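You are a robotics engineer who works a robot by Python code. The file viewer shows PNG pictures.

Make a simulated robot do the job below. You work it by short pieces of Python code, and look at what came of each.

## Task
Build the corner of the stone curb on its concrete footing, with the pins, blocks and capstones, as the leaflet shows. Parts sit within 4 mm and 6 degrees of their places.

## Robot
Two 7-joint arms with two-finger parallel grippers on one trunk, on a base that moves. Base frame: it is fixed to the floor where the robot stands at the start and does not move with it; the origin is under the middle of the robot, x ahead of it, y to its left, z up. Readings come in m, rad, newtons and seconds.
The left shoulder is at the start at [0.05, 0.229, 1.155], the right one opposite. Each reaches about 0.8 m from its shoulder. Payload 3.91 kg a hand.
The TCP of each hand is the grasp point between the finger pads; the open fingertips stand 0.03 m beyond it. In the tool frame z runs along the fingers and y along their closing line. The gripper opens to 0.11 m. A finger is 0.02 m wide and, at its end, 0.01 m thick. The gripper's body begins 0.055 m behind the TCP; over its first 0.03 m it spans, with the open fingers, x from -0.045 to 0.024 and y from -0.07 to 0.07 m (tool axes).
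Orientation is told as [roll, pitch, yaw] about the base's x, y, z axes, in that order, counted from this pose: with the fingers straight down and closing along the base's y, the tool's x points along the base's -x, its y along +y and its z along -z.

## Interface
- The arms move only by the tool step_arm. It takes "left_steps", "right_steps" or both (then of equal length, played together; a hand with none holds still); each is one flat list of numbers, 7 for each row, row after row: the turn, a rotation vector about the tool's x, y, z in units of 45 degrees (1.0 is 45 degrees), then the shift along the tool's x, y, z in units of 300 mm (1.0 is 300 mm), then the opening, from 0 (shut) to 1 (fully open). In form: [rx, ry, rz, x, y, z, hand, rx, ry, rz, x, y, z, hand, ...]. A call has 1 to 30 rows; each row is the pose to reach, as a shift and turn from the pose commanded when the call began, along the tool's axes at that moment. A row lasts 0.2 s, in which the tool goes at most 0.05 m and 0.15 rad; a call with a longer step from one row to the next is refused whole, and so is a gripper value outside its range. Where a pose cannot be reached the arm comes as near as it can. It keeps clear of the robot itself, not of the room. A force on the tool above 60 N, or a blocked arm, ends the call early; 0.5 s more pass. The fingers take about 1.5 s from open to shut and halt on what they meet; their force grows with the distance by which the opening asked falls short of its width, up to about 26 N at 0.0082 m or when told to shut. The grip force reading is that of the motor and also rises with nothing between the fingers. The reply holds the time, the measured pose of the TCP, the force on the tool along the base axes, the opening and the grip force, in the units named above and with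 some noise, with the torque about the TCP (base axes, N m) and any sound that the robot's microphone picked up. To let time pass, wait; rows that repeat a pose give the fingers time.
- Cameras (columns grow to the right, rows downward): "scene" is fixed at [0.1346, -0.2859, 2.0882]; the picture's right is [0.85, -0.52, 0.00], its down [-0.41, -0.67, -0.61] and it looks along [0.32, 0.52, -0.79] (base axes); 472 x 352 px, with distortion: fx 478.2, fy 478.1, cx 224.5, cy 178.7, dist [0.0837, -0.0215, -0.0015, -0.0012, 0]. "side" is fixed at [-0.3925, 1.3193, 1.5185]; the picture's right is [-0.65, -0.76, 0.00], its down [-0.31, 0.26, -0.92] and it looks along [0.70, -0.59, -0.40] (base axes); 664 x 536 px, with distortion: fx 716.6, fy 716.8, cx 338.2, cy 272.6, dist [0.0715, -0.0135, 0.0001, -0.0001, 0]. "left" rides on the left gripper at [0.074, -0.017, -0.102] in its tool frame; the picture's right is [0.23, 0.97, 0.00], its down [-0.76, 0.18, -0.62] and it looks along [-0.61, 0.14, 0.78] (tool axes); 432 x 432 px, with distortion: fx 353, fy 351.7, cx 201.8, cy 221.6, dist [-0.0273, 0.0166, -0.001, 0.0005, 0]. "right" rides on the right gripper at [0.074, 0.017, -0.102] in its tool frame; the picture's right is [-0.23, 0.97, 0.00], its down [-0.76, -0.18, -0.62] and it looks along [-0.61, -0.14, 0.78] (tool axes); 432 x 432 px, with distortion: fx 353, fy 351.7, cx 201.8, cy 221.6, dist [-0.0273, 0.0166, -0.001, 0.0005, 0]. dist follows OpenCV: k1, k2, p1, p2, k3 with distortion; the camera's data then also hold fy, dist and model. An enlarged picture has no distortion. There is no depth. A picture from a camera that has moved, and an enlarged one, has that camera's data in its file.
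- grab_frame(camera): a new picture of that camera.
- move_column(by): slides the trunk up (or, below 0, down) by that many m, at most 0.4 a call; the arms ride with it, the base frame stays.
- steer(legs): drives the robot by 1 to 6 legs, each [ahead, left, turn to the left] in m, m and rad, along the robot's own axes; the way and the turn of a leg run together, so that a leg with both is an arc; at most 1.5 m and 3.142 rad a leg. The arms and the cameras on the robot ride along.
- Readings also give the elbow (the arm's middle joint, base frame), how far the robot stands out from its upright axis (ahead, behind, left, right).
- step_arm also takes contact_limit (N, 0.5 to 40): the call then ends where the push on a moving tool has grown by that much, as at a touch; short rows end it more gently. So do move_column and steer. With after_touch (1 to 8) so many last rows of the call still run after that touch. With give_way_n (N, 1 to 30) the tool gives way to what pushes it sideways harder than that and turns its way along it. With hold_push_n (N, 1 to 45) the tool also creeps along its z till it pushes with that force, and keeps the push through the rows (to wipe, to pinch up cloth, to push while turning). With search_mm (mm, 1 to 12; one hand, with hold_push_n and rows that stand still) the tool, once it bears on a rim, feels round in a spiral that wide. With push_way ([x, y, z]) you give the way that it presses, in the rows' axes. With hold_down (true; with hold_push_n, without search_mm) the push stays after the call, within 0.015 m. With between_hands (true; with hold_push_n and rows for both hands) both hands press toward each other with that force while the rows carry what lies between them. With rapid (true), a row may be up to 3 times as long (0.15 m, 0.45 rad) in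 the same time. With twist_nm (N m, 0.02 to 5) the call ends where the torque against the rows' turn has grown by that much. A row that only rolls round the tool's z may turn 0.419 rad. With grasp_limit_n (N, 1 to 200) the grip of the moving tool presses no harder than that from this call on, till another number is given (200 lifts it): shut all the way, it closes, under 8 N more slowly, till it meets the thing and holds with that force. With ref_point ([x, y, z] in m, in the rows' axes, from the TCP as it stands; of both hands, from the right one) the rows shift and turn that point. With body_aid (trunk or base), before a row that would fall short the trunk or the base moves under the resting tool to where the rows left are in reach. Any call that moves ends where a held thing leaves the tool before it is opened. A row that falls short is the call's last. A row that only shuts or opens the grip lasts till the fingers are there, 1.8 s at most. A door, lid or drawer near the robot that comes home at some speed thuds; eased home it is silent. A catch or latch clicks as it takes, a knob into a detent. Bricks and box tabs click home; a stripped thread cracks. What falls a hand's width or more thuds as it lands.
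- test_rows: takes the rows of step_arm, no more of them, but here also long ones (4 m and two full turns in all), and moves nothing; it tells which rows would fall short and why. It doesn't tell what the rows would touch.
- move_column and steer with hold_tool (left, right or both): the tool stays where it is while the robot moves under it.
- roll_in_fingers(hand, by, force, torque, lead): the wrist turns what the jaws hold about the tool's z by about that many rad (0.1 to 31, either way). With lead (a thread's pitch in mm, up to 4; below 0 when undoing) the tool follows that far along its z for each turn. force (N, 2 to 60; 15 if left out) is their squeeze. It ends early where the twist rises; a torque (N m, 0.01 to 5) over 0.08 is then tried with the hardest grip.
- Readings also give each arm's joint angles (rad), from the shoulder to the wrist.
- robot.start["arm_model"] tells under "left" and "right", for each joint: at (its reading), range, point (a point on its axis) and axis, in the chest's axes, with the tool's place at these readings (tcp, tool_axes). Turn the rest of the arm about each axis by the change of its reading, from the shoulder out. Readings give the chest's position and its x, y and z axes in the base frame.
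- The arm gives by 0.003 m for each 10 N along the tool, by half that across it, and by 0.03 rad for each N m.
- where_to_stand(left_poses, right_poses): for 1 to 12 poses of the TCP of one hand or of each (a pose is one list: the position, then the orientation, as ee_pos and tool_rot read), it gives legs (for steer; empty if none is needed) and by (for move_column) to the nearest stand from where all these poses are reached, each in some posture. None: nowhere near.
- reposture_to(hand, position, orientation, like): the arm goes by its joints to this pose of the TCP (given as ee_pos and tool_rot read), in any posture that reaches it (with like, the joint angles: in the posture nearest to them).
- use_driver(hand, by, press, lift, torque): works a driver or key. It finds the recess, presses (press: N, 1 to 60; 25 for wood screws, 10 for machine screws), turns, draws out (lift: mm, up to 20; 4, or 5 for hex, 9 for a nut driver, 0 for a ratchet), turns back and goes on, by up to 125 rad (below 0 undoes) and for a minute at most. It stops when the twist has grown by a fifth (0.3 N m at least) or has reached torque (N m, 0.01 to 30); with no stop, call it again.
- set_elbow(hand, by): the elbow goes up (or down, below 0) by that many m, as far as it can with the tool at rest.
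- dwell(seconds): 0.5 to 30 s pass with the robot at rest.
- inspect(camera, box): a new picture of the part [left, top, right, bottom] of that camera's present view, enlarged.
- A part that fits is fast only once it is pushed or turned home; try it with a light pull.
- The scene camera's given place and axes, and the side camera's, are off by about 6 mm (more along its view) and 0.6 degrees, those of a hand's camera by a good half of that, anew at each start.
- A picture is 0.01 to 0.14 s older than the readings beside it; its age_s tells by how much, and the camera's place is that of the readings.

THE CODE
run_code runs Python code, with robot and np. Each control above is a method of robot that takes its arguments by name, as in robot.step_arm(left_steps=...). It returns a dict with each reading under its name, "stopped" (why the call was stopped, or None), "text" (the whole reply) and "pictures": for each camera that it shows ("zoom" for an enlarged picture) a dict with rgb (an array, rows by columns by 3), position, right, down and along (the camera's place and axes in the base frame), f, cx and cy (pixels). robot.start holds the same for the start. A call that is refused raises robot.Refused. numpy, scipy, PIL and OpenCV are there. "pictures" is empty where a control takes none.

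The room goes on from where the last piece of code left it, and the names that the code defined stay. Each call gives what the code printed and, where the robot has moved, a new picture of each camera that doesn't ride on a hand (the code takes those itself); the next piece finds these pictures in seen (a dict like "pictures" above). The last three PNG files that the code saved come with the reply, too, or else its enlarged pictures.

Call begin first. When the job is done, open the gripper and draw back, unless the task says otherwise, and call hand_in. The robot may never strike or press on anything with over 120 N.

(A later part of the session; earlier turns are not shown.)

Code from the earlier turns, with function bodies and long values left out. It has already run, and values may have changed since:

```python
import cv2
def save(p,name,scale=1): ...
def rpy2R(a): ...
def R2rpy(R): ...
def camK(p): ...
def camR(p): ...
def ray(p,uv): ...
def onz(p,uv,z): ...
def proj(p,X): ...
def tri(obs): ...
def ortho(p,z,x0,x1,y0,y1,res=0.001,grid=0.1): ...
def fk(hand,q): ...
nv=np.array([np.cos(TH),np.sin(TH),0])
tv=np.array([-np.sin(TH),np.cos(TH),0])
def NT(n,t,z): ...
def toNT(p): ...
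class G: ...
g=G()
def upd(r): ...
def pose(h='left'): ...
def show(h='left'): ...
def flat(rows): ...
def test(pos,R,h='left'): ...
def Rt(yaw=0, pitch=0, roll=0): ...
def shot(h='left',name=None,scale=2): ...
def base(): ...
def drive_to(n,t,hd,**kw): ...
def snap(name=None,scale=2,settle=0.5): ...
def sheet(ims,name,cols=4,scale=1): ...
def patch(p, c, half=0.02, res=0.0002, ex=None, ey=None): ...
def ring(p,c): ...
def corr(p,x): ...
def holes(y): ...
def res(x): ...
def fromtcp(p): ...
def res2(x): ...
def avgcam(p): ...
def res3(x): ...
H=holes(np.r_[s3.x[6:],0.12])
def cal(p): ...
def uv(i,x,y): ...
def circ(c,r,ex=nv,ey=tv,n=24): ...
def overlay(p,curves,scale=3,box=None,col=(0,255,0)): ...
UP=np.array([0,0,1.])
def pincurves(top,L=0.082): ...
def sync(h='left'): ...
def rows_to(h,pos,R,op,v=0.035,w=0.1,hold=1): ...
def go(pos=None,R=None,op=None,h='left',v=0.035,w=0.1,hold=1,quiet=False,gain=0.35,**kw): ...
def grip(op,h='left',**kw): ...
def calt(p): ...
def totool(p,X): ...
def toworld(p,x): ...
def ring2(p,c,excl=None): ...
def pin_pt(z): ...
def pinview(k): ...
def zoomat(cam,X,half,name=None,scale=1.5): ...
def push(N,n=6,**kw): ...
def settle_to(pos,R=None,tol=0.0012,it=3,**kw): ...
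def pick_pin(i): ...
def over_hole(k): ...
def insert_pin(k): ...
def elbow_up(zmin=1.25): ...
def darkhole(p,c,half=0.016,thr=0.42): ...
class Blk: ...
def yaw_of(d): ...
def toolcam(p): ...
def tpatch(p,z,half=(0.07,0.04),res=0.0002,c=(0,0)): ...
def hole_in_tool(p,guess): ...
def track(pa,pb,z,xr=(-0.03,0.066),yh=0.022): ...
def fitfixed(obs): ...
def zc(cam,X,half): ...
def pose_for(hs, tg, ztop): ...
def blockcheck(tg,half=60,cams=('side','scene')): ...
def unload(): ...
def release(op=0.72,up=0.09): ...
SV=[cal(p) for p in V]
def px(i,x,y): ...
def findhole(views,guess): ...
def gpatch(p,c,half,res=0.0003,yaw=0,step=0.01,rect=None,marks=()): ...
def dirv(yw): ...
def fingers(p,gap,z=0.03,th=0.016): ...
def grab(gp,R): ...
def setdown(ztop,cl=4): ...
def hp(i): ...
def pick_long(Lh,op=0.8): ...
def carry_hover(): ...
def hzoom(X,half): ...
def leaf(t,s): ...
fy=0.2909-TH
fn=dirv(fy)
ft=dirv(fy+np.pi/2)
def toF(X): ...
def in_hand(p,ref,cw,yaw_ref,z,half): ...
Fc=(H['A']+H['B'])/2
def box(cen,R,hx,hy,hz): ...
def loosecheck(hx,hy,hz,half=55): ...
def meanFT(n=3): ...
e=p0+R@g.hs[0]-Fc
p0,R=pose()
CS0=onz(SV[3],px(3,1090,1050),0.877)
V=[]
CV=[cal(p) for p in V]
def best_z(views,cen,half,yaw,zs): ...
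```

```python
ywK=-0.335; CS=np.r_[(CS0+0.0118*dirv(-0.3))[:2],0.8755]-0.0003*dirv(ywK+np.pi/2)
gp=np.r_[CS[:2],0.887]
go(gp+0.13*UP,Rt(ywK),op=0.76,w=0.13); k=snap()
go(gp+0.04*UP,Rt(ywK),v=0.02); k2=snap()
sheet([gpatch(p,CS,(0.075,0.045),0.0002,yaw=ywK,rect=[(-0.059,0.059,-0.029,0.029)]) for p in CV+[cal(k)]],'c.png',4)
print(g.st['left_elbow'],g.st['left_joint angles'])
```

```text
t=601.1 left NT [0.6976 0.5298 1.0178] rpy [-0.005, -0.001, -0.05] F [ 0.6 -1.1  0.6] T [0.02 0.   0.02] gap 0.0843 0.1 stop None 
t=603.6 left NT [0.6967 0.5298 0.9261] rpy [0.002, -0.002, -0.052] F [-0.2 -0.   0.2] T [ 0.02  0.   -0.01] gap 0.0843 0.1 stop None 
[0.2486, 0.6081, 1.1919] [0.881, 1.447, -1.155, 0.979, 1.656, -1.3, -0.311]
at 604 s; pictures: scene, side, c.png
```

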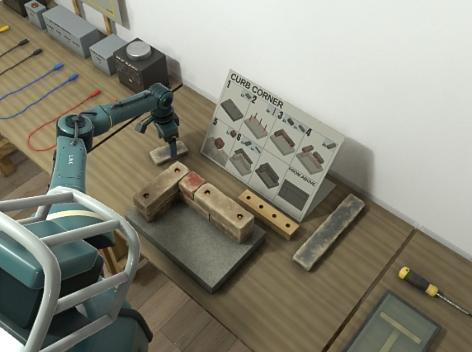

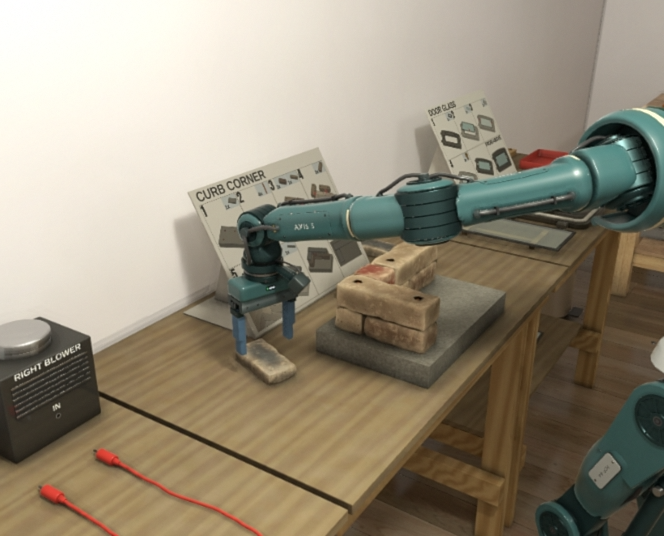

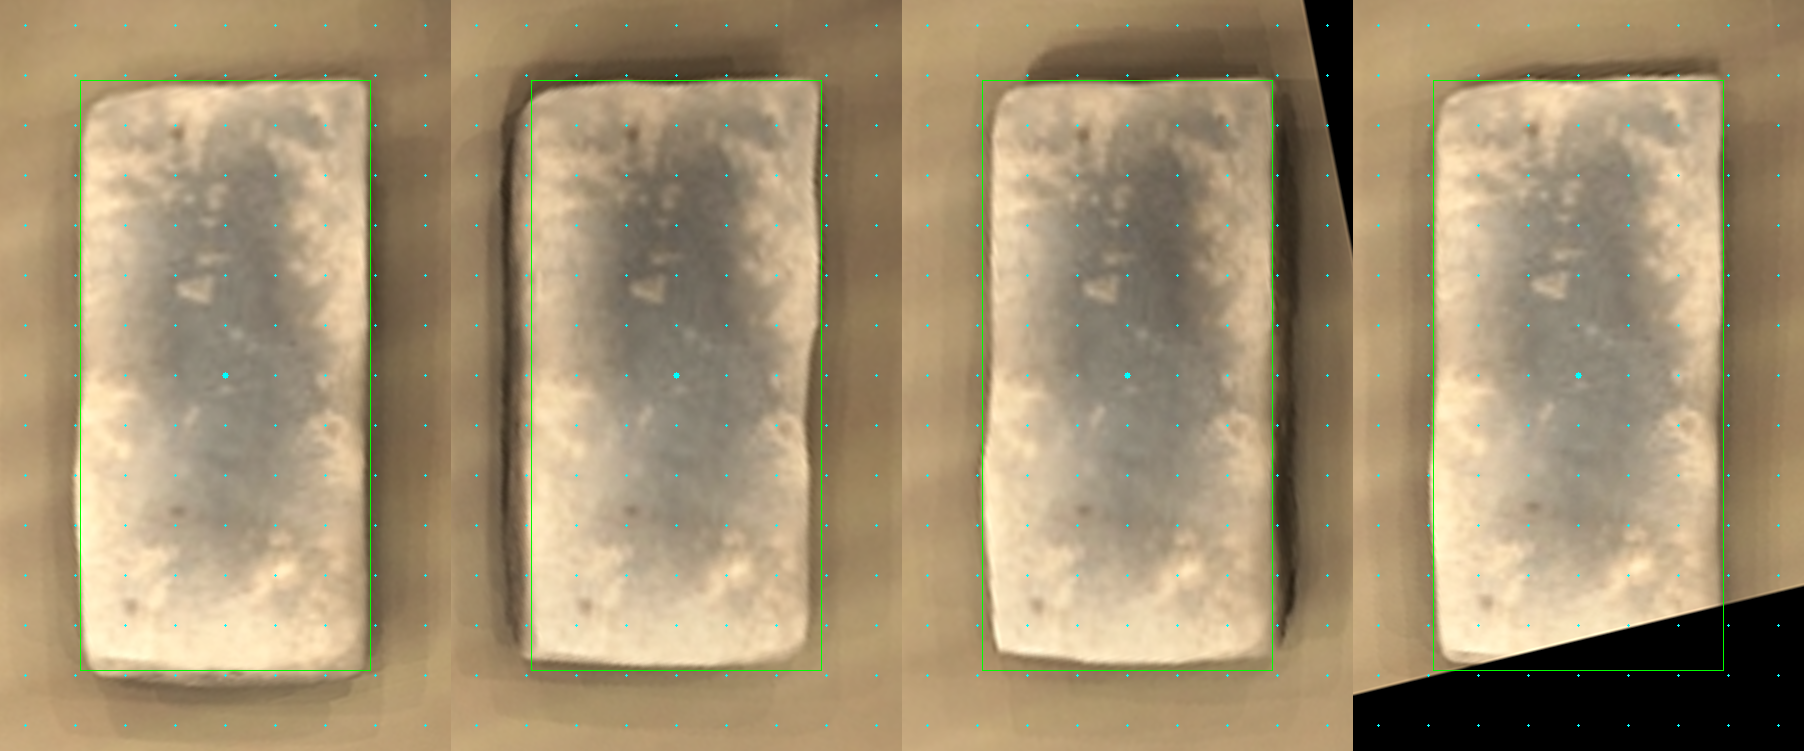

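```python
CS=CS+0.0003*dirv(ywK)+0.0003*dirv(ywK+np.pi/2)
a,b,c=grab(gp,Rt(ywK))
ctr=totool(a,CS); print(ctr)
def in_hand(p,ref,cw,yaw_ref,z,half,off=0):
    A_=hp(gpatch(ref,cw-off*dirv(yaw_ref),half,0.0002,yaw=yaw_ref,step=0)); B_=hp(tpatch(p,z,half,c=(off,0))[0])
    sh,_=cv2.phaseCorrelate(A_,B_)
    cc,Wm=cv2.findTransformECC(A_,B_,np.array([[1,0,sh[0]],[0,1,sh[1]]],np.float32),cv2.MOTION_EUCLIDEAN,(3,200,1e-6),None,1)
    m=np.array([half[1],half[0]-off])/0.0002; o=Wm@np.r_[m,1]-m
    return round(cc,2),np.array([o[1]*0.0002,-o[0]*0.0002,z]),np.arctan2(Wm[1,0],Wm[0,0])
for ref in CV+[cal(k)]:
    try: print(in_hand(c,ref,CS,ywK,ctr[2],(0.042,0.022),0.005))
    except Exception as e: print('no fit')
```

```text
t=606.5 left NT [0.6974 0.5288 0.8871] rpy [0.002, -0.002, -0.052] F [-0.5  0.2 -0.3] T [-0.02 -0.    0.03] gap 0.0843 0.1 stop None 
t=606.5 left NT [0.6974 0.5288 0.8871] rpy [0.002, -0.002, -0.052] F [-0.5  0.2 -0.3] T [-0.02 -0.    0.03] gap 0.0843 0.1 stop None 
t=608.2 left NT [0.6974 0.5288 0.8872] rpy [0.002, -0.002, -0.052] F [ 0.4 -0.4 -0.2] T [-0.04 -0.09 -0.02] gap 0.0581 26.4 stop None 
t=608.7 left NT [0.6973 0.5288 0.8872] rpy [0.002, -0.002, -0.052] F [-1.7  0.5 -0.8] T [ 0.03 -0.16  0.02] gap 0.0581 26.1 stop None 
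t=610.7 left NT [0.6979 0.5288 0.9071] rpy [0.002, -0.002, -0.052] F [ 0.5 -0.2 -3.4] T [-0.01  0.01  0.01] gap 0.0581 25.7 stop None 
t=611.7 left NT [0.6978 0.5289 0.9071] rpy [0.002, -0.002, -0.052] F [-0.4  0.  -4. ] T [-0.01 -0.02  0.01] gap 0.0581 25.3 stop None 
[-0.1, 0.04, -3.87]
[0.0001 0.0011 0.0116]
(0.95, array([-0.001 , -0.0004,  0.0116]), np.float32(2.90865e-05))
(0.94, array([-0.001 ,  0.0001,  0.0116]), np.float32(0.0013654027))
(0.95, array([-0.001 ,  0.0002,  0.0116]), np.float32(0.00046163253))
(0.96, array([-0.0002, -0.0001,  0.0116]), np.float32(0.0013291021))
at 612 s; pictures: scene, side, v.png
```

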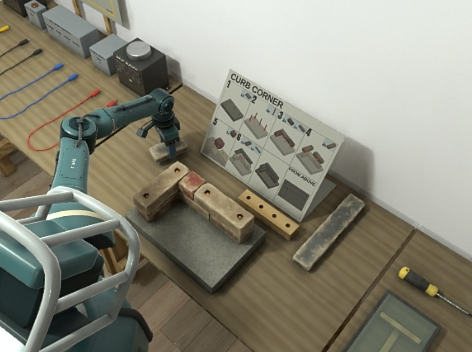

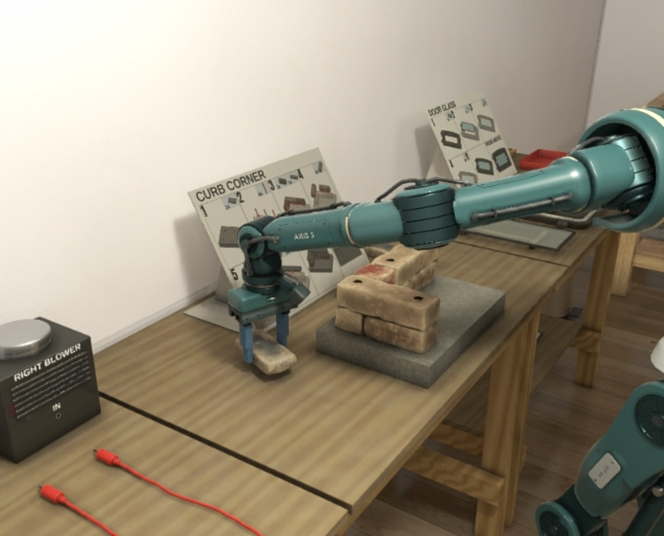

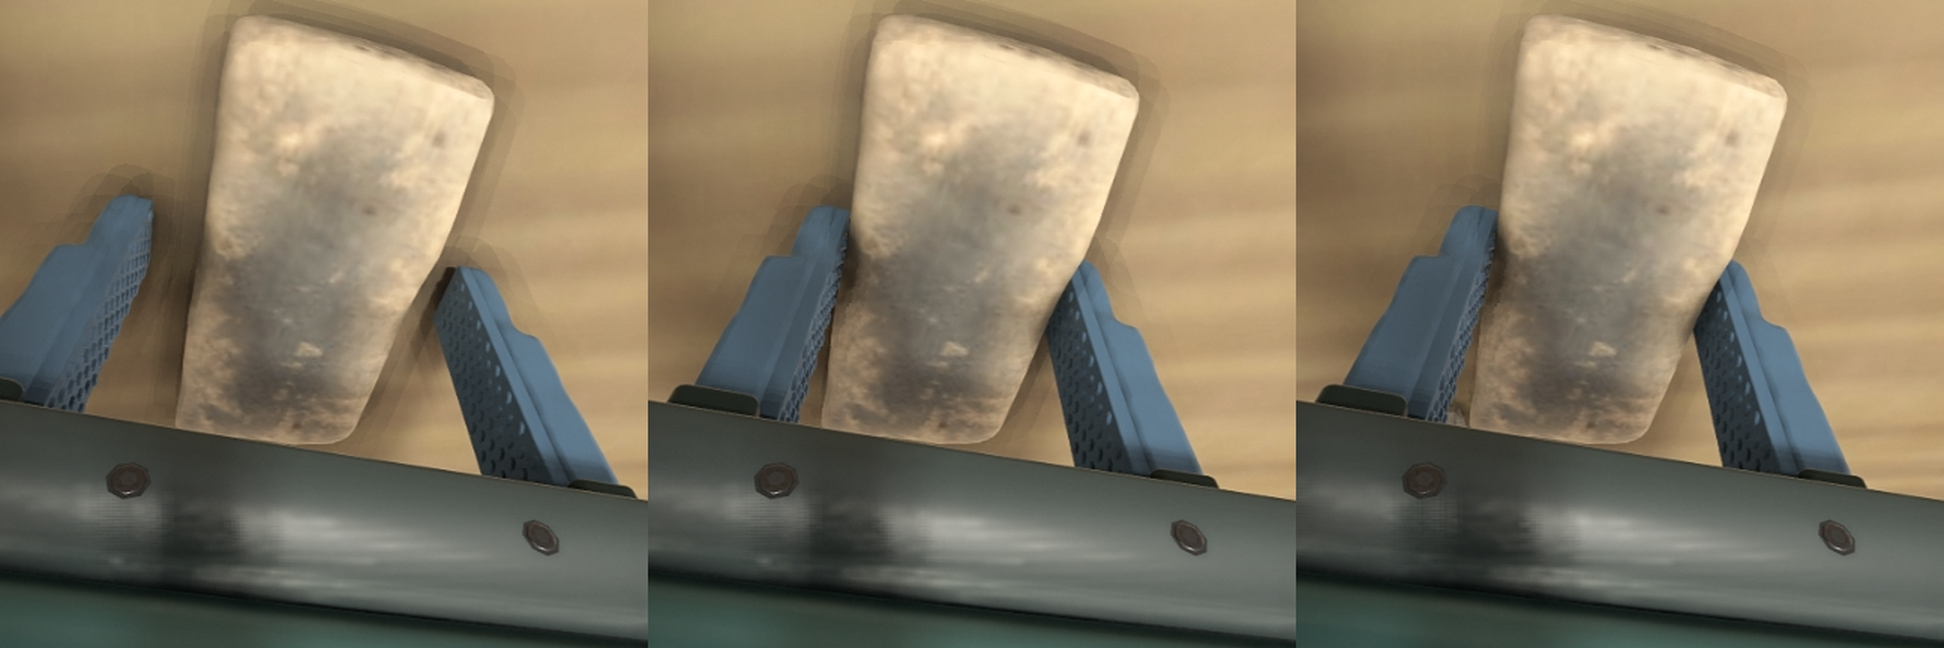

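```python
g.hs=[np.array([-0.0007,0.0,0.0116]),np.array([-0.0607,0.0,0.0116])]
Kc=H['A']-0.0907*fn; g.tg=[Kc,Kc-0.06*fn]
c0=g.cmd['left'][0]
go(np.r_[c0[:2],1.075],v=0.02)
go(NT(0.60,0.46,1.075),Rt(-1.75),v=0.02,w=0.09)
P_,R_,yw=pose_for(g.hs,g.tg,1.063); tx=test(P_,R_); print(toNT(P_),yw,tx); assert 'every' in tx
go(P_,R_,v=0.02,w=0.09)
print(g.st['left_elbow'],g.st['left_joint angles'])
P_,R_,yw=pose_for(g.hs,g.tg,1.018)
go(P_,R_,v=0.008,contact_limit=4); settle_to(P_,R_,it=2,tol=0.001)
p=loosecheck(0.059,0.029,0.024)
```

```text
t=614.3 left NT [0.6982 0.5287 1.0739] rpy [0.002, -0.002, -0.052] F [ 0.4 -0.3 -2.3] T [-0.01  0.   -0.04] gap 0.0581 26.1 stop None 
t=618.3 left NT [0.601  0.4603 1.0757] rpy [-0.003, 0.001, -1.463] F [-0.2 -0.1 -4.1] T [ 0.03 -0.03 -0.01] gap 0.0581 25.7 stop None 
[0.5129 0.3772 1.0746] -3.1336926535897933 every row is in reach
t=622.4 left NT [0.5126 0.3769 1.0744] rpy [-0.006, -0.002, -2.847] F [ 0.7 -0.3 -3.6] T [-0.01  0.01  0.06] gap 0.0581 26.0 stop None 
[0.1166, 0.6301, 1.2698] [1.178, 1.936, -1.133, 2.171, 1.721, -1.553, -2.346]
t=624.9 left NT [0.5137 0.3779 1.0295] rpy [-0.004, 0.0, -2.855] F [-0.1  0.3 -3.8] T [ 0.   -0.03 -0.01] gap 0.0581 25.9 stop None 
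t=626.4 left NT [0.5122 0.3769 1.0309] rpy [0.002, 0.004, -2.857] F [ 0.9  0.1 -2.7] T [ 0.01 -0.03 -0.02] gap 0.0581 26.3 stop None 
centre [0.5117 0.3768 1.0193] err mm [-0.5701 -0.3725] yaw err -0.006307346410206804
at 627 s; pictures: scene, side, z0.png, z1.png, c.png
```

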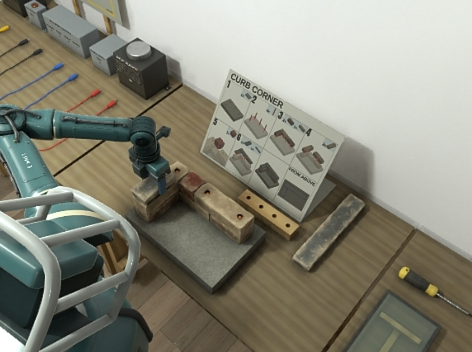

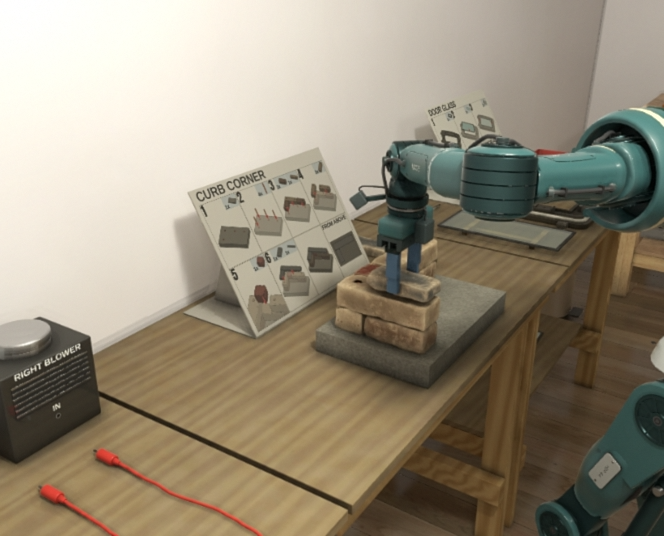

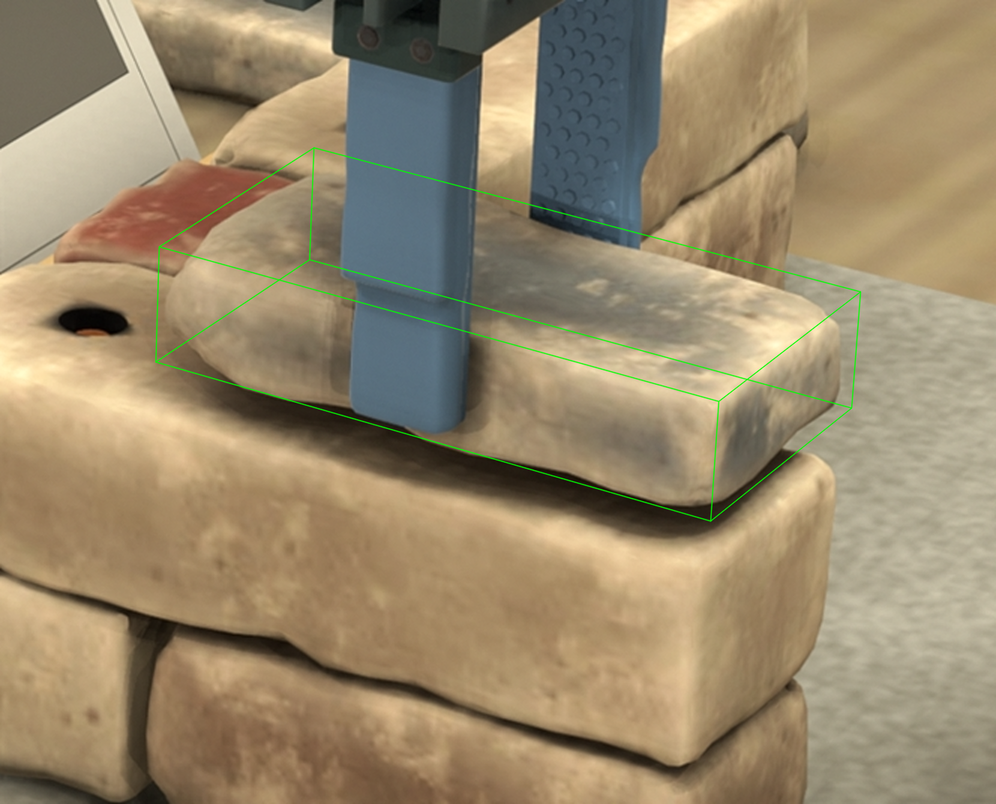

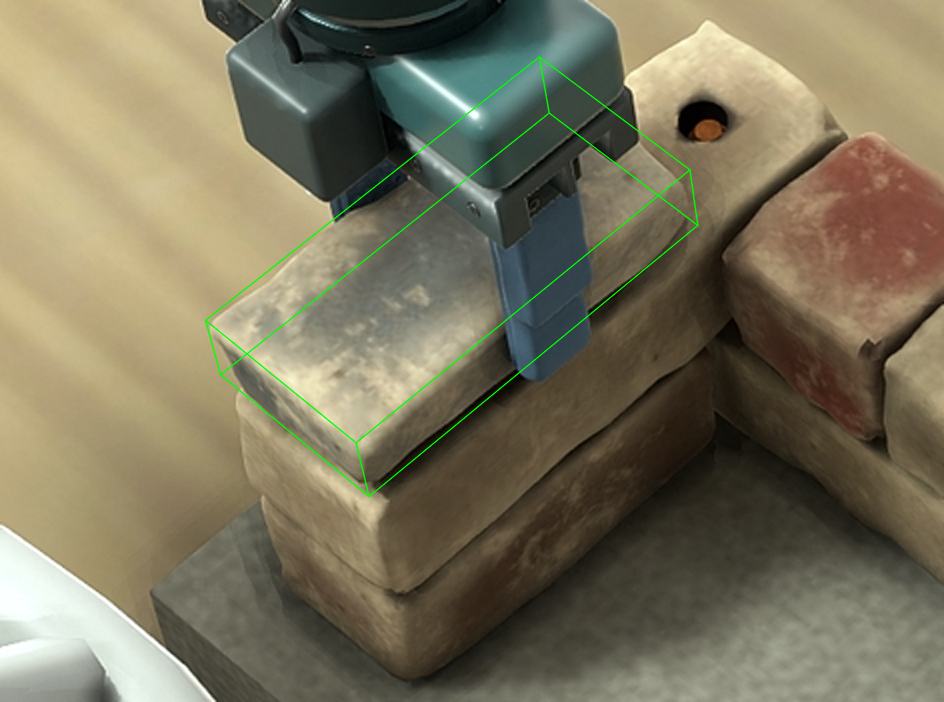

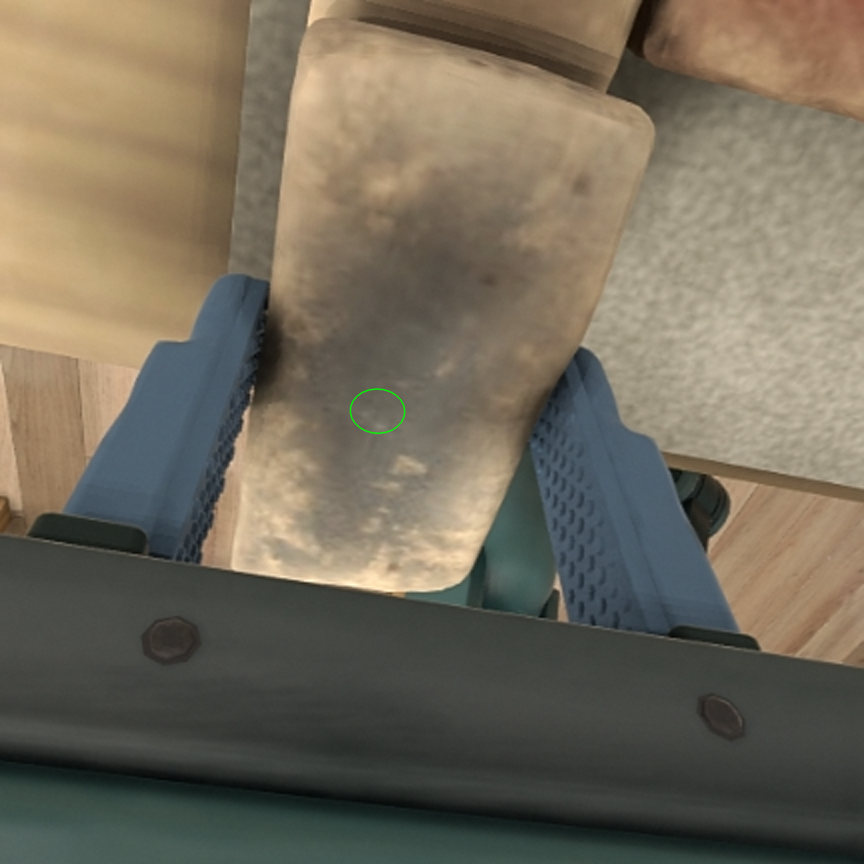

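```python
go(g.cmd['left'][0]+0.0003*nv+0.0003*tv-0.016*UP,v=0.001,contact_limit=4,gain=0)
p0,R=pose(); print(toNT(p0+R@g.hs[0]),toNT(Kc))
assert (p0+R@g.hs[0])[2]<1.0135
unload(); release(0.72,0.09); grip(1.0)
V=[snap()]
go(NT(0.55,0.41,1.12),Rt(-1.5),w=0.13); V.append(snap())
go(NT(0.50,0.38,1.12),Rt(0),w=0.13); V.append(snap())
Kt=np.r_[(H['A']-0.09*fn)[:2],1.0095]
print(best_z([cal(p) for p in V],Kt,(0.035,0.018),fy,np.arange(1.004,1.016,0.001)))
sheet([gpatch(cal(p),Kt,(0.075,0.045),0.0002,yaw=fy,rect=[(-0.059,0.059,-0.029,0.029)]) for p in V],'v.png',3)
def locate(p,ref,cw,yaw_ref,cn,yaw_n,half):
    A_=hp(gpatch(ref,cw,half,0.0002,yaw=yaw_ref,step=0)); B_=hp(gpatch(p,cn,half,0.0002,yaw=yaw_n,step=0))
    sh,_=cv2.phaseCorrelate(A_,B_)
    cc,Wm=cv2.findTransformECC(A_,B_,np.array([[1,0,sh[0]],[0,1,sh[1]]],np.float32),cv2.MOTION_EUCLIDEAN,(3,200,1e-6),None,1)
    m=np.array([half[1],half[0]])/0.0002; o=Wm@np.r_[m,1]-m
    d=-o[1]*0.0002*dirv(yaw_n)-o[0]*0.0002*dirv(yaw_n+np.pi/2)
    return round(cc,2),toNT(d)[:2]*1000,round(float(np.degrees(-np.arctan2(Wm[1,0],Wm[0,0]))),2)
for p in V:
    try: print(locate(cal(p),CV[2],CS,ywK,Kt,fy+np.pi,(0.038,0.022)))
    except Exception as e: print('no fit')
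```

```text
resync [-0.0013 -0.0006  0.0075] [-0.0013 -0.0025 -0.0043]
t=629.8 left NT [0.5124 0.3759 1.0214] rpy [0.002, 0.002, -2.855] F [ 0.6 -0.1 -2.1] T [0.   0.08 0.02] gap 0.0581 25.8 stop stopped in row 12 (left hand): the force on the tool changed by as much as was asked; the commanded pose now lies on the row's line, as far along as the tool got 
[0.5118 0.3758 1.0098] [0.5122 0.3772 0.8968]
fz -2.25 1.0214
fz -0.16 1.0212
t=632.6 left NT [0.514  0.3765 1.021 ] rpy [0.003, 0.0, -2.853] F [-0.1 -0.6 -0.5] T [0.02 0.01 0.02] gap 0.0794 0.2 stop None 
t=636.7 left NT [0.5151 0.3759 1.1106] rpy [0.003, 0.0, -2.853] F [1.  0.6 1. ] T [0.02 0.02 0.03] gap 0.0794 0.0 stop None 
t=637.7 left NT [0.5151 0.3759 1.1106] rpy [0.003, 0.0, -2.853] F [0.4 0.4 0.7] T [-0.01  0.01  0.01] gap 0.1099 0.0 stop None 
t=641.7 left NT [0.5474 0.4104 1.1215] rpy [0.001, 0.001, -1.213] F [-0.3 -0.6 -0.3] T [ 0.   -0.02  0.  ] gap 0.1099 0.0 stop None 
t=645.3 left NT [0.4993 0.3786 1.1188] rpy [0.005, 0.001, 0.286] F [-0.3 -0.5 -0.2] T [-0.02 -0.01  0.01] gap 0.1099 0.1 stop None 
(np.float64(1.0089999999999995), array([0.22, 0.31, 0.43, 0.59, 0.75, 0.83, 0.75, 0.57, 0.4 , 0.28, 0.21, 0.17, 0.16]))
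(0.93, array([ 1.1348, -2.2035]), -0.2)
(0.93, array([-0.082, -2.097]), -0.14)
(0.93, array([ 0.6339, -2.2911]), -0.26)
at 646 s; pictures: scene, side, v.png
```

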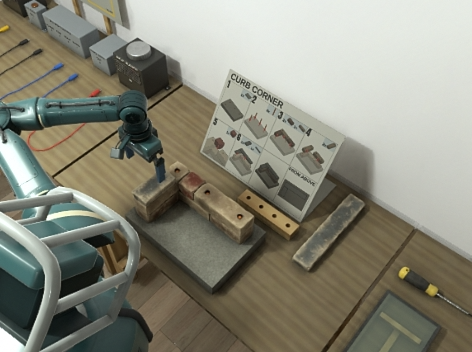

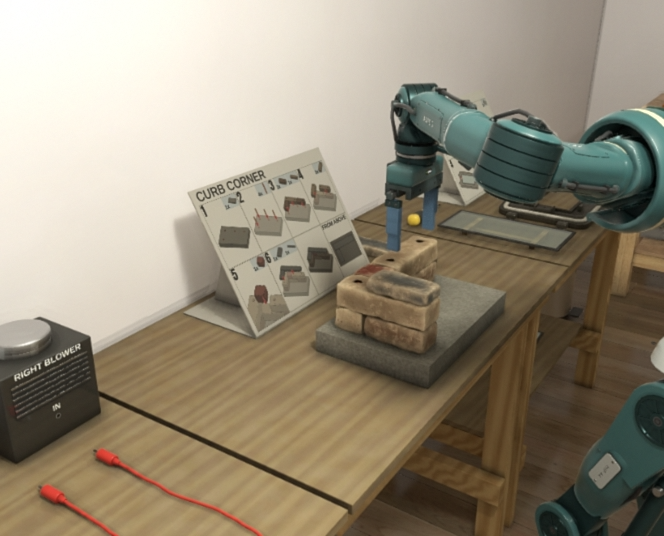

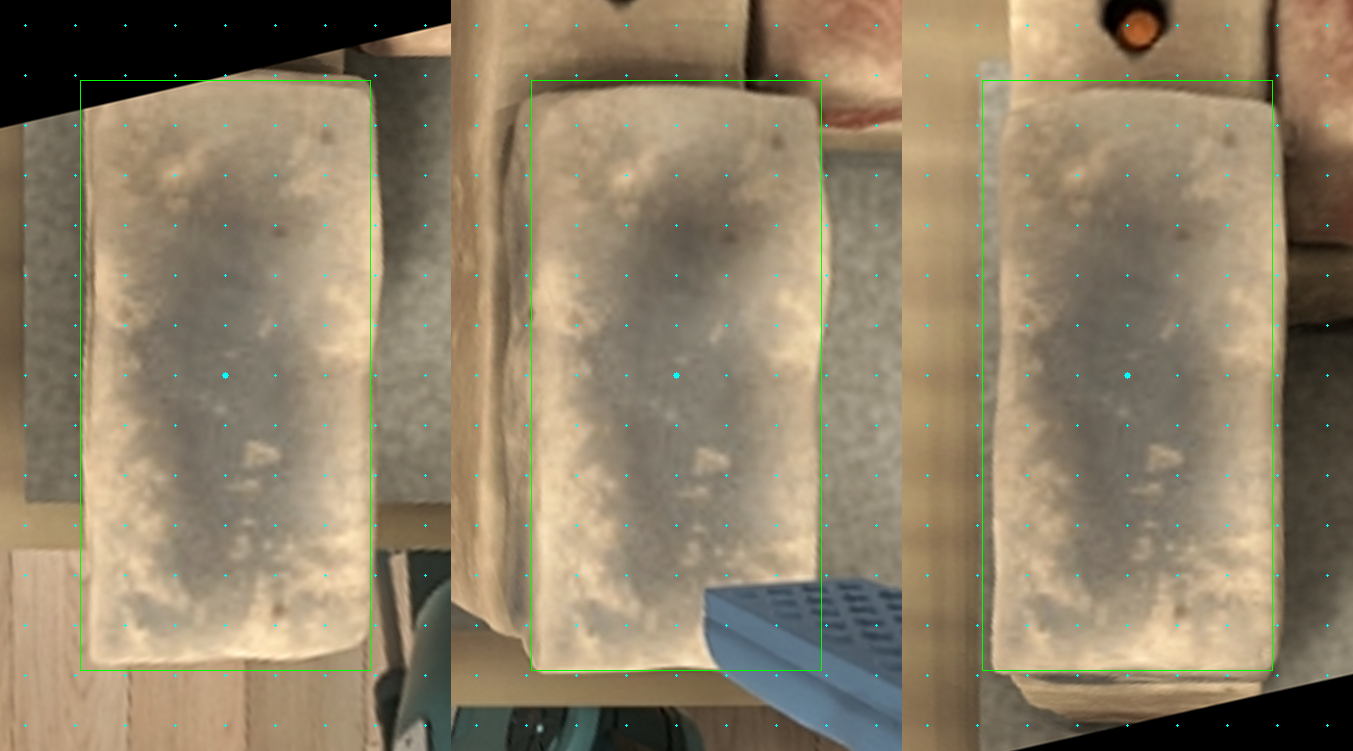

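```python
P_=np.r_[Kt[:2],1.0212]
go(P_+0.035*UP,Rt(fy),op=0.7,v=0.015)
go(P_,Rt(fy),v=0.004,contact_limit=4); assert not g.st['stopped']
def cap_in_hand():
    p=snap(); r=in_hand(p,CV[2],CS,ywK+np.pi,p['tcp'][2]-1.0093,(0.042,0.02),0.005); print(r,toNT(p['tcp'])); return r[1]
for it in range(4):
    x=cap_in_hand(); ey=x[1]+0.0022
    if abs(ey)<0.0005: break
    go(g.cmd['left'][0]+0.8*ey*ft,gain=0,quiet=True)
grip(0); x2=cap_in_hand(); show()
go(g.cmd['left'][0]+0.0008*UP-0.0012*fn,gain=0); x3=cap_in_hand()
unload(); release(0.72,0.09); grip(1.0)
V=[snap()]
go(NT(0.55,0.41,1.12),Rt(-1.5),w=0.13); V.append(snap())
go(NT(0.54,0.35,1.12),Rt(0),w=0.13,quiet=True)
go(NT(0.54,0.35,1.12),Rt(1.4),w=0.13); V.append(snap())
Kt[2]=1.009
for p in V:
    try: print(locate(cal(p),CV[2],CS,ywK,Kt,fy+np.pi,(0.038,0.022)))
    except Exception as e: print('no fit')
sheet([gpatch(cal(p),Kt,(0.075,0.045),0.0002,yaw=fy,rect=[(-0.059,0.059,-0.029,0.029)]) for p in V],'v.png',3)
```

```text
t=647.5 left NT [0.5127 0.3779 1.057 ] rpy [-0.001, 0.0, 0.287] F [-0.9 -0.4  0.1] T [-0.01 -0.02  0.  ] gap 0.077 0.1 stop None 
t=650.1 left NT [0.5121 0.3775 1.0209] rpy [-0.001, 0.0, 0.287] F [-0.2 -0.  -0.1] T [-0.02 -0.03 -0.01] gap 0.077 0.1 stop None 
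(0.93, array([-0.0019, -0.0016,  0.0117]), np.float32(0.0026622068)) [0.5121 0.3775 1.021 ]
(0.93, array([-0.0018, -0.0015,  0.0118]), np.float32(0.0027366453)) [0.5121 0.3775 1.0211]
Traceback (most recent call last):
  File "code72", line 8, in <module>
    x=cap_in_hand(); ey=x[1]+0.0022
  File "code72", line 6, in cap_in_hand
    p=snap(); r=in_hand(p,CV[2],CS,ywK+np.pi,p['tcp'][2]-1.0093,(0.042,0.02),0.005); print(r,toNT(p['tcp'])); return r[1]
                ~~~~~~~^^^^^^^^^^^^^^^^^^^^^^^^^^^^^^^^^^^^^^^^^^^^^^^^^^^^^^^^^^^^
  File "code69", line 8, in in_hand
    cc,Wm=cv2.findTransformECC(A_,B_,np.array([[1,0,sh[0]],[0,1,sh[1]]],np.float32),cv2.MOTION_EUCLIDEAN,(3,200,1e-6),None,1)
          ~~~~~~~~~~~~~~~~~~~~^^^^^^^^^^^^^^^^^^^^^^^^^^^^^^^^^^^^^^^^^^^^^^^^^^^^^^^^^^^^^^^^^^^^^^^^^^^^^^^^^^^^^^^^^^^^^^^
cv2.error: OpenCV(4.12.0) /io/opencv/modules/video/src/ecc.cpp:589: error: (-7:Iterations do not converge) The algorithm stopped before its convergence. The correlation is going to be minimized. Images may be uncorrelated or non-overlapped in function 'findTransformECC'
at 653 s; pictures: scene, side
```

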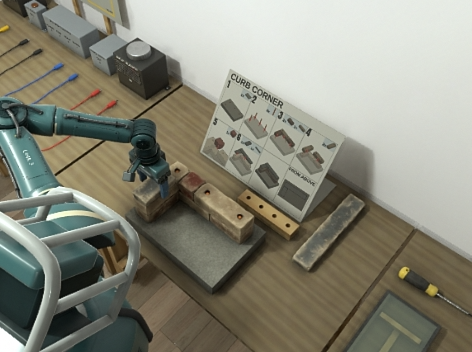

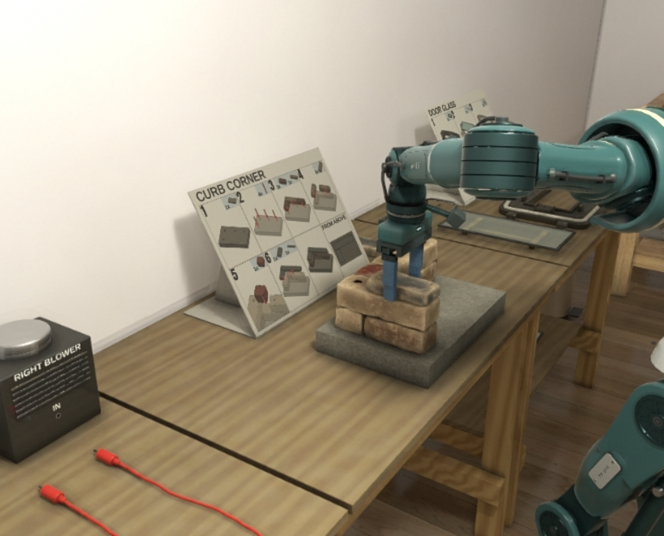

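```python
def match(A_,B_,pad=30):
    r=cv2.matchTemplate(B_,A_[pad:-pad,pad:-pad],cv2.TM_CCOEFF_NORMED); _,mx,_,loc=cv2.minMaxLoc(r)
    W0=np.array([[1,0,loc[0]-pad],[0,1,loc[1]-pad]],np.float32)
    try: return cv2.findTransformECC(A_,B_,W0.copy(),cv2.MOTION_EUCLIDEAN,(3,200,1e-6),None,1)
    except cv2.error: return -mx,W0
def in_hand(p,ref,cw,yaw_ref,z,half,off=0):
    A_=hp(gpatch(ref,cw-off*dirv(yaw_ref),half,0.0002,yaw=yaw_ref,step=0)); B_=hp(tpatch(p,z,half,c=(off,0))[0])
    cc,Wm=match(A_,B_)
    m=np.array([half[1],half[0]-off])/0.0002; o=Wm@np.r_[m,1]-m
    return round(cc,2),np.array([o[1]*0.0002,-o[0]*0.0002,z]),np.arctan2(Wm[1,0],Wm[0,0])
def locate(p,ref,cw,yaw_ref,cn,yaw_n,half):
    A_=hp(gpatch(ref,cw,half,0.0002,yaw=yaw_ref,step=0)); B_=hp(gpatch(p,cn,half,0.0002,yaw=yaw_n,step=0))
    cc,Wm=match(A_,B_)
    m=np.array([half[1],half[0]])/0.0002; o=Wm@np.r_[m,1]-m
    d=-o[1]*0.0002*dirv(yaw_n)-o[0]*0.0002*dirv(yaw_n+np.pi/2)
    return round(cc,2),toNT(d)[:2]*1000,round(float(np.degrees(-np.arctan2(Wm[1,0],Wm[0,0]))),2)
for it in range(4):
    x=cap_in_hand(); ey=x[1]+0.0021
    if abs(ey)<0.0005: break
    go(g.cmd['left'][0]+0.8*ey*ft,gain=0,quiet=True)
grip(0); x2=cap_in_hand(); show()
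go(g.cmd['left'][0]+0.0008*UP-0.0012*fn,gain=0); x3=cap_in_hand()
unload(); release(0.72,0.09); grip(1.0)
V=[snap()]
go(NT(0.55,0.41,1.12),Rt(-1.5),w=0.13); V.append(snap())
go(NT(0.54,0.35,1.12),Rt(0),w=0.13,quiet=True)
go(NT(0.54,0.35,1.12),Rt(1.4),w=0.13); V.append(snap())
Kt[2]=1.009
for p in V: print(locate(cal(p),CV[2],CS,ywK,Kt,fy+np.pi,(0.038,0.022)))
sheet([gpatch(cal(p),Kt,(0.075,0.045),0.0002,yaw=fy,rect=[(-0.059,0.059,-0.029,0.029)]) for p in V],'v.png',3)
```

```text
(0.89, array([-0.0018, -0.002 ,  0.012 ]), np.float32(0.003036905)) [0.512  0.378  1.0213]
t=654.3 left NT [0.5121 0.3779 1.0213] rpy [-0.001, 0.0, 0.287] F [ 0.1 -0.   0.2] T [ 0.01 -0.08  0.02] gap 0.0584 26.6 stop None 
(0.92, array([-0.0017,  0.0002,  0.012 ]), np.float32(0.0031565458)) [0.5121 0.3779 1.0213]
t=654.8 left NT [0.5121 0.3779 1.0213] rpy [-0.001, 0.0, 0.287] F [1.3 0.  0.6] T [0.01 0.08 0.03] gap 0.0584 25.3 stop None 
t=656.0 left NT [0.5109 0.378  1.021 ] rpy [-0.001, 0.0, 0.287] F [-0.5  0.3 -1. ] T [0.02 0.02 0.01] gap 0.0584 26.0 stop None 
(0.93, array([-0.0017,  0.0002,  0.0119]), np.float32(0.0031773245)) [0.511  0.378  1.0212]
fz -1.3 1.0212
t=658.7 left NT [0.511  0.378  1.0212] rpy [-0.001, 0.0, 0.287] F [-0.6 -0.8 -0.2] T [-0.03 -0.   -0.01] gap 0.0789 0.0 stop None 
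t=663.0 left NT [0.5111 0.3779 1.1119] rpy [0.0, -0.001, 0.289] F [0.  0.5 1.4] T [ 0.01  0.02 -0.02] gap 0.0789 0.1 stop None 
t=663.9 left NT [0.5112 0.3779 1.1119] rpy [0.0, -0.001, 0.288] F [ 0.7  0.1 -1. ] T [ 0.02 -0.03  0.  ] gap 0.11 0.1 stop None 
t=667.8 left NT [0.5504 0.4098 1.1223] rpy [0.002, 0.0, -1.214] F [-0.1  0.6  0. ] T [-0.03  0.04  0.  ] gap 0.11 0.0 stop None 
t=674.4 left NT [0.5402 0.3503 1.1193] rpy [0.002, 0.001, 1.685] F [ 0.2 -0.2  0.2] T [-0.03 -0.02  0.  ] gap 0.11 0.1 stop None 
(0.93, array([-0.7529,  1.2668]), -0.15)
(0.95, array([-0.5487, -0.2568]), -0.13)
(0.91, array([-1.4638,  1.1685]), -0.31)
at 675 s; pictures: scene, side, v.png
```

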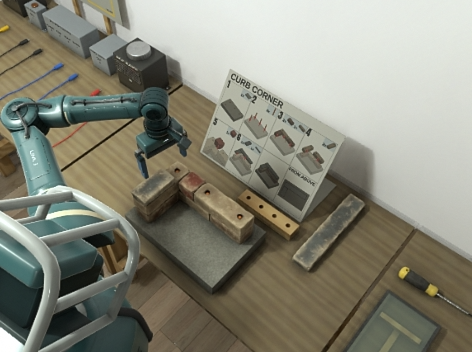

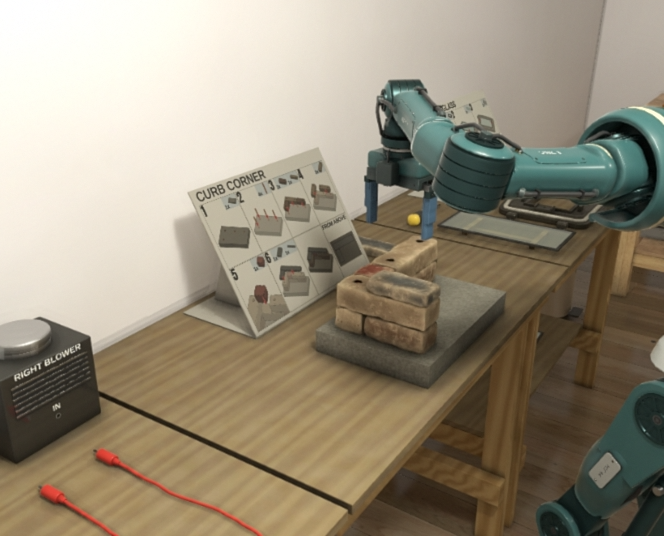

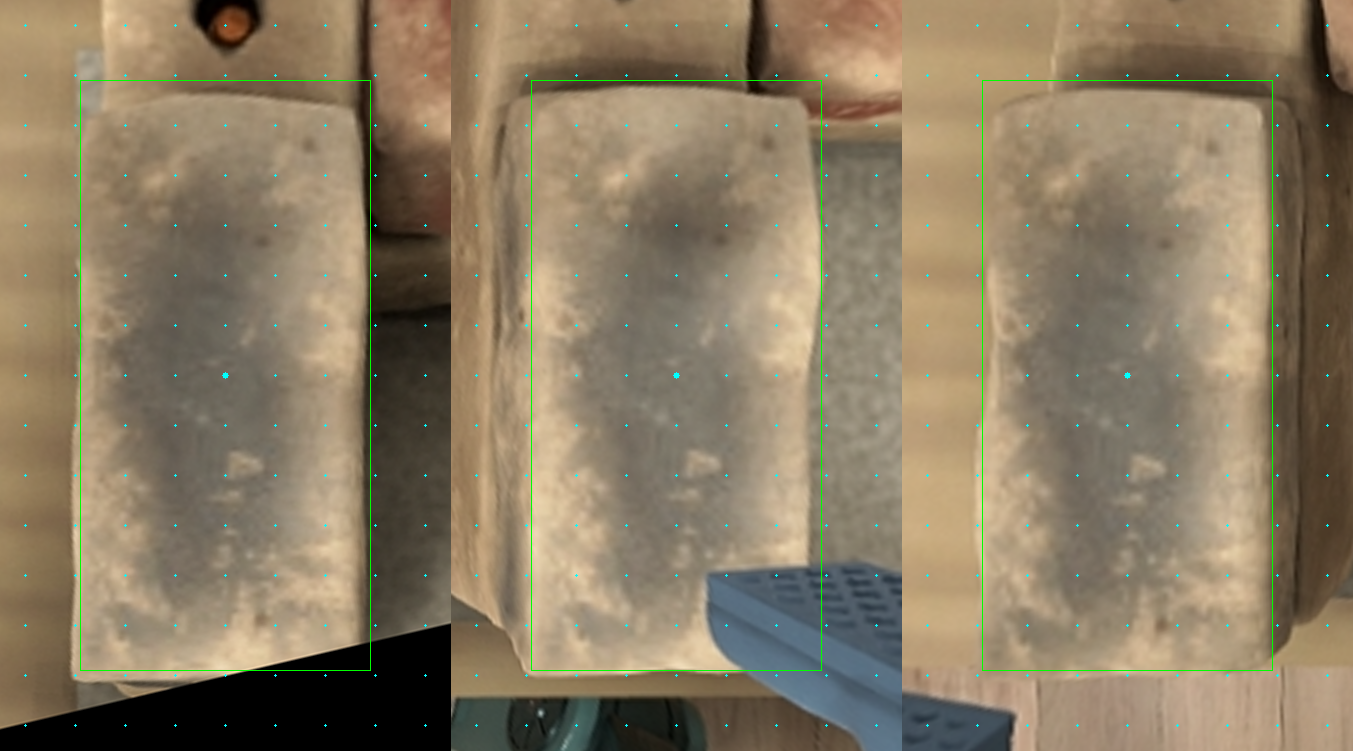

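```python
go(NT(0.54,0.33,1.12),Rt(0.2),w=0.13)
r=drive_to(0.066,-0.05,-0.5); sync(); sync('right')
V=[]
for n,t,z,yw,pt in [(0.66,-0.04,1.09,0,0),(0.76,-0.06,1.08,0,0),(0.72,-0.09,1.10,1.3,0)]:
    tx=test(NT(n,t,z),Rt(yw,pt))
    if 'every row' not in tx: print(n,t,z,yw,tx); continue
    go(NT(n,t,z),Rt(yw,pt),w=0.13); V.append(snap())
    print(g.st['left_elbow'],g.st['left_joint angles'])
KV=[cal(p) for p in V]
sheet(V,'c.png',3,1.5)
KL=NT(0.79,-0.025,0.8755)
sheet([gpatch(p,KL,(0.18,0.07),0.0003,yaw=0,rect=[(-0.149,0.149,-0.029,0.029)]) for p in KV+[zc('scene',KL,65)]],'v.png',4)
```

```text
t=677.6 left NT [0.5401 0.3304 1.1198] rpy [0.0, 0.0, 0.481] F [ 0.9 -0.4 -0.4] T [-0.    0.02  0.04] gap 0.11 0.0 stop None 
base NT [ 0.0644 -0.0507  0.    ] -0.498 None [0.363, 0.295, 0.599, 0.584]
t=680.5 left NT [0.5932 0.0489 1.1195] rpy [-0.001, 0.001, 0.221] F [-0.1  0.2  0.8] T [ 0.02 -0.01 -0.01] gap 0.11 0.1 stop None 
t=682.3 left NT [ 0.659  -0.04    1.0906] rpy [-0.001, 0.0, 0.282] F [-0.3 -0.3  0.2] T [0.03 0.   0.  ] gap 0.11 0.1 stop None 
[0.4564, 0.3576, 1.1796] [1.026, 1.26, -0.723, 1.766, 1.471, -1.916, 1.199]
t=684.2 left NT [ 0.7596 -0.058   1.0824] rpy [-0.001, 0.0, 0.282] F [-0.7 -0.9  0.3] T [-0.01 -0.01 -0.01] gap 0.11 0.1 stop None 
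[0.4974, 0.2999, 1.1812] [1.241, 1.044, -0.864, 1.25, 1.269, -1.908, 0.876]
t=687.9 left NT [ 0.7227 -0.091   1.0994] rpy [0.0, -0.007, 1.583] F [ 0.1 -0.7  0.4] T [ 0.   -0.02  0.  ] gap 0.11 0.1 stop None 
[0.5049, 0.2991, 1.1955] [1.346, 1.047, -1.016, 1.386, 1.381, -1.904, 2.356]
at 688 s; pictures: scene, side, c.png, v.png
```

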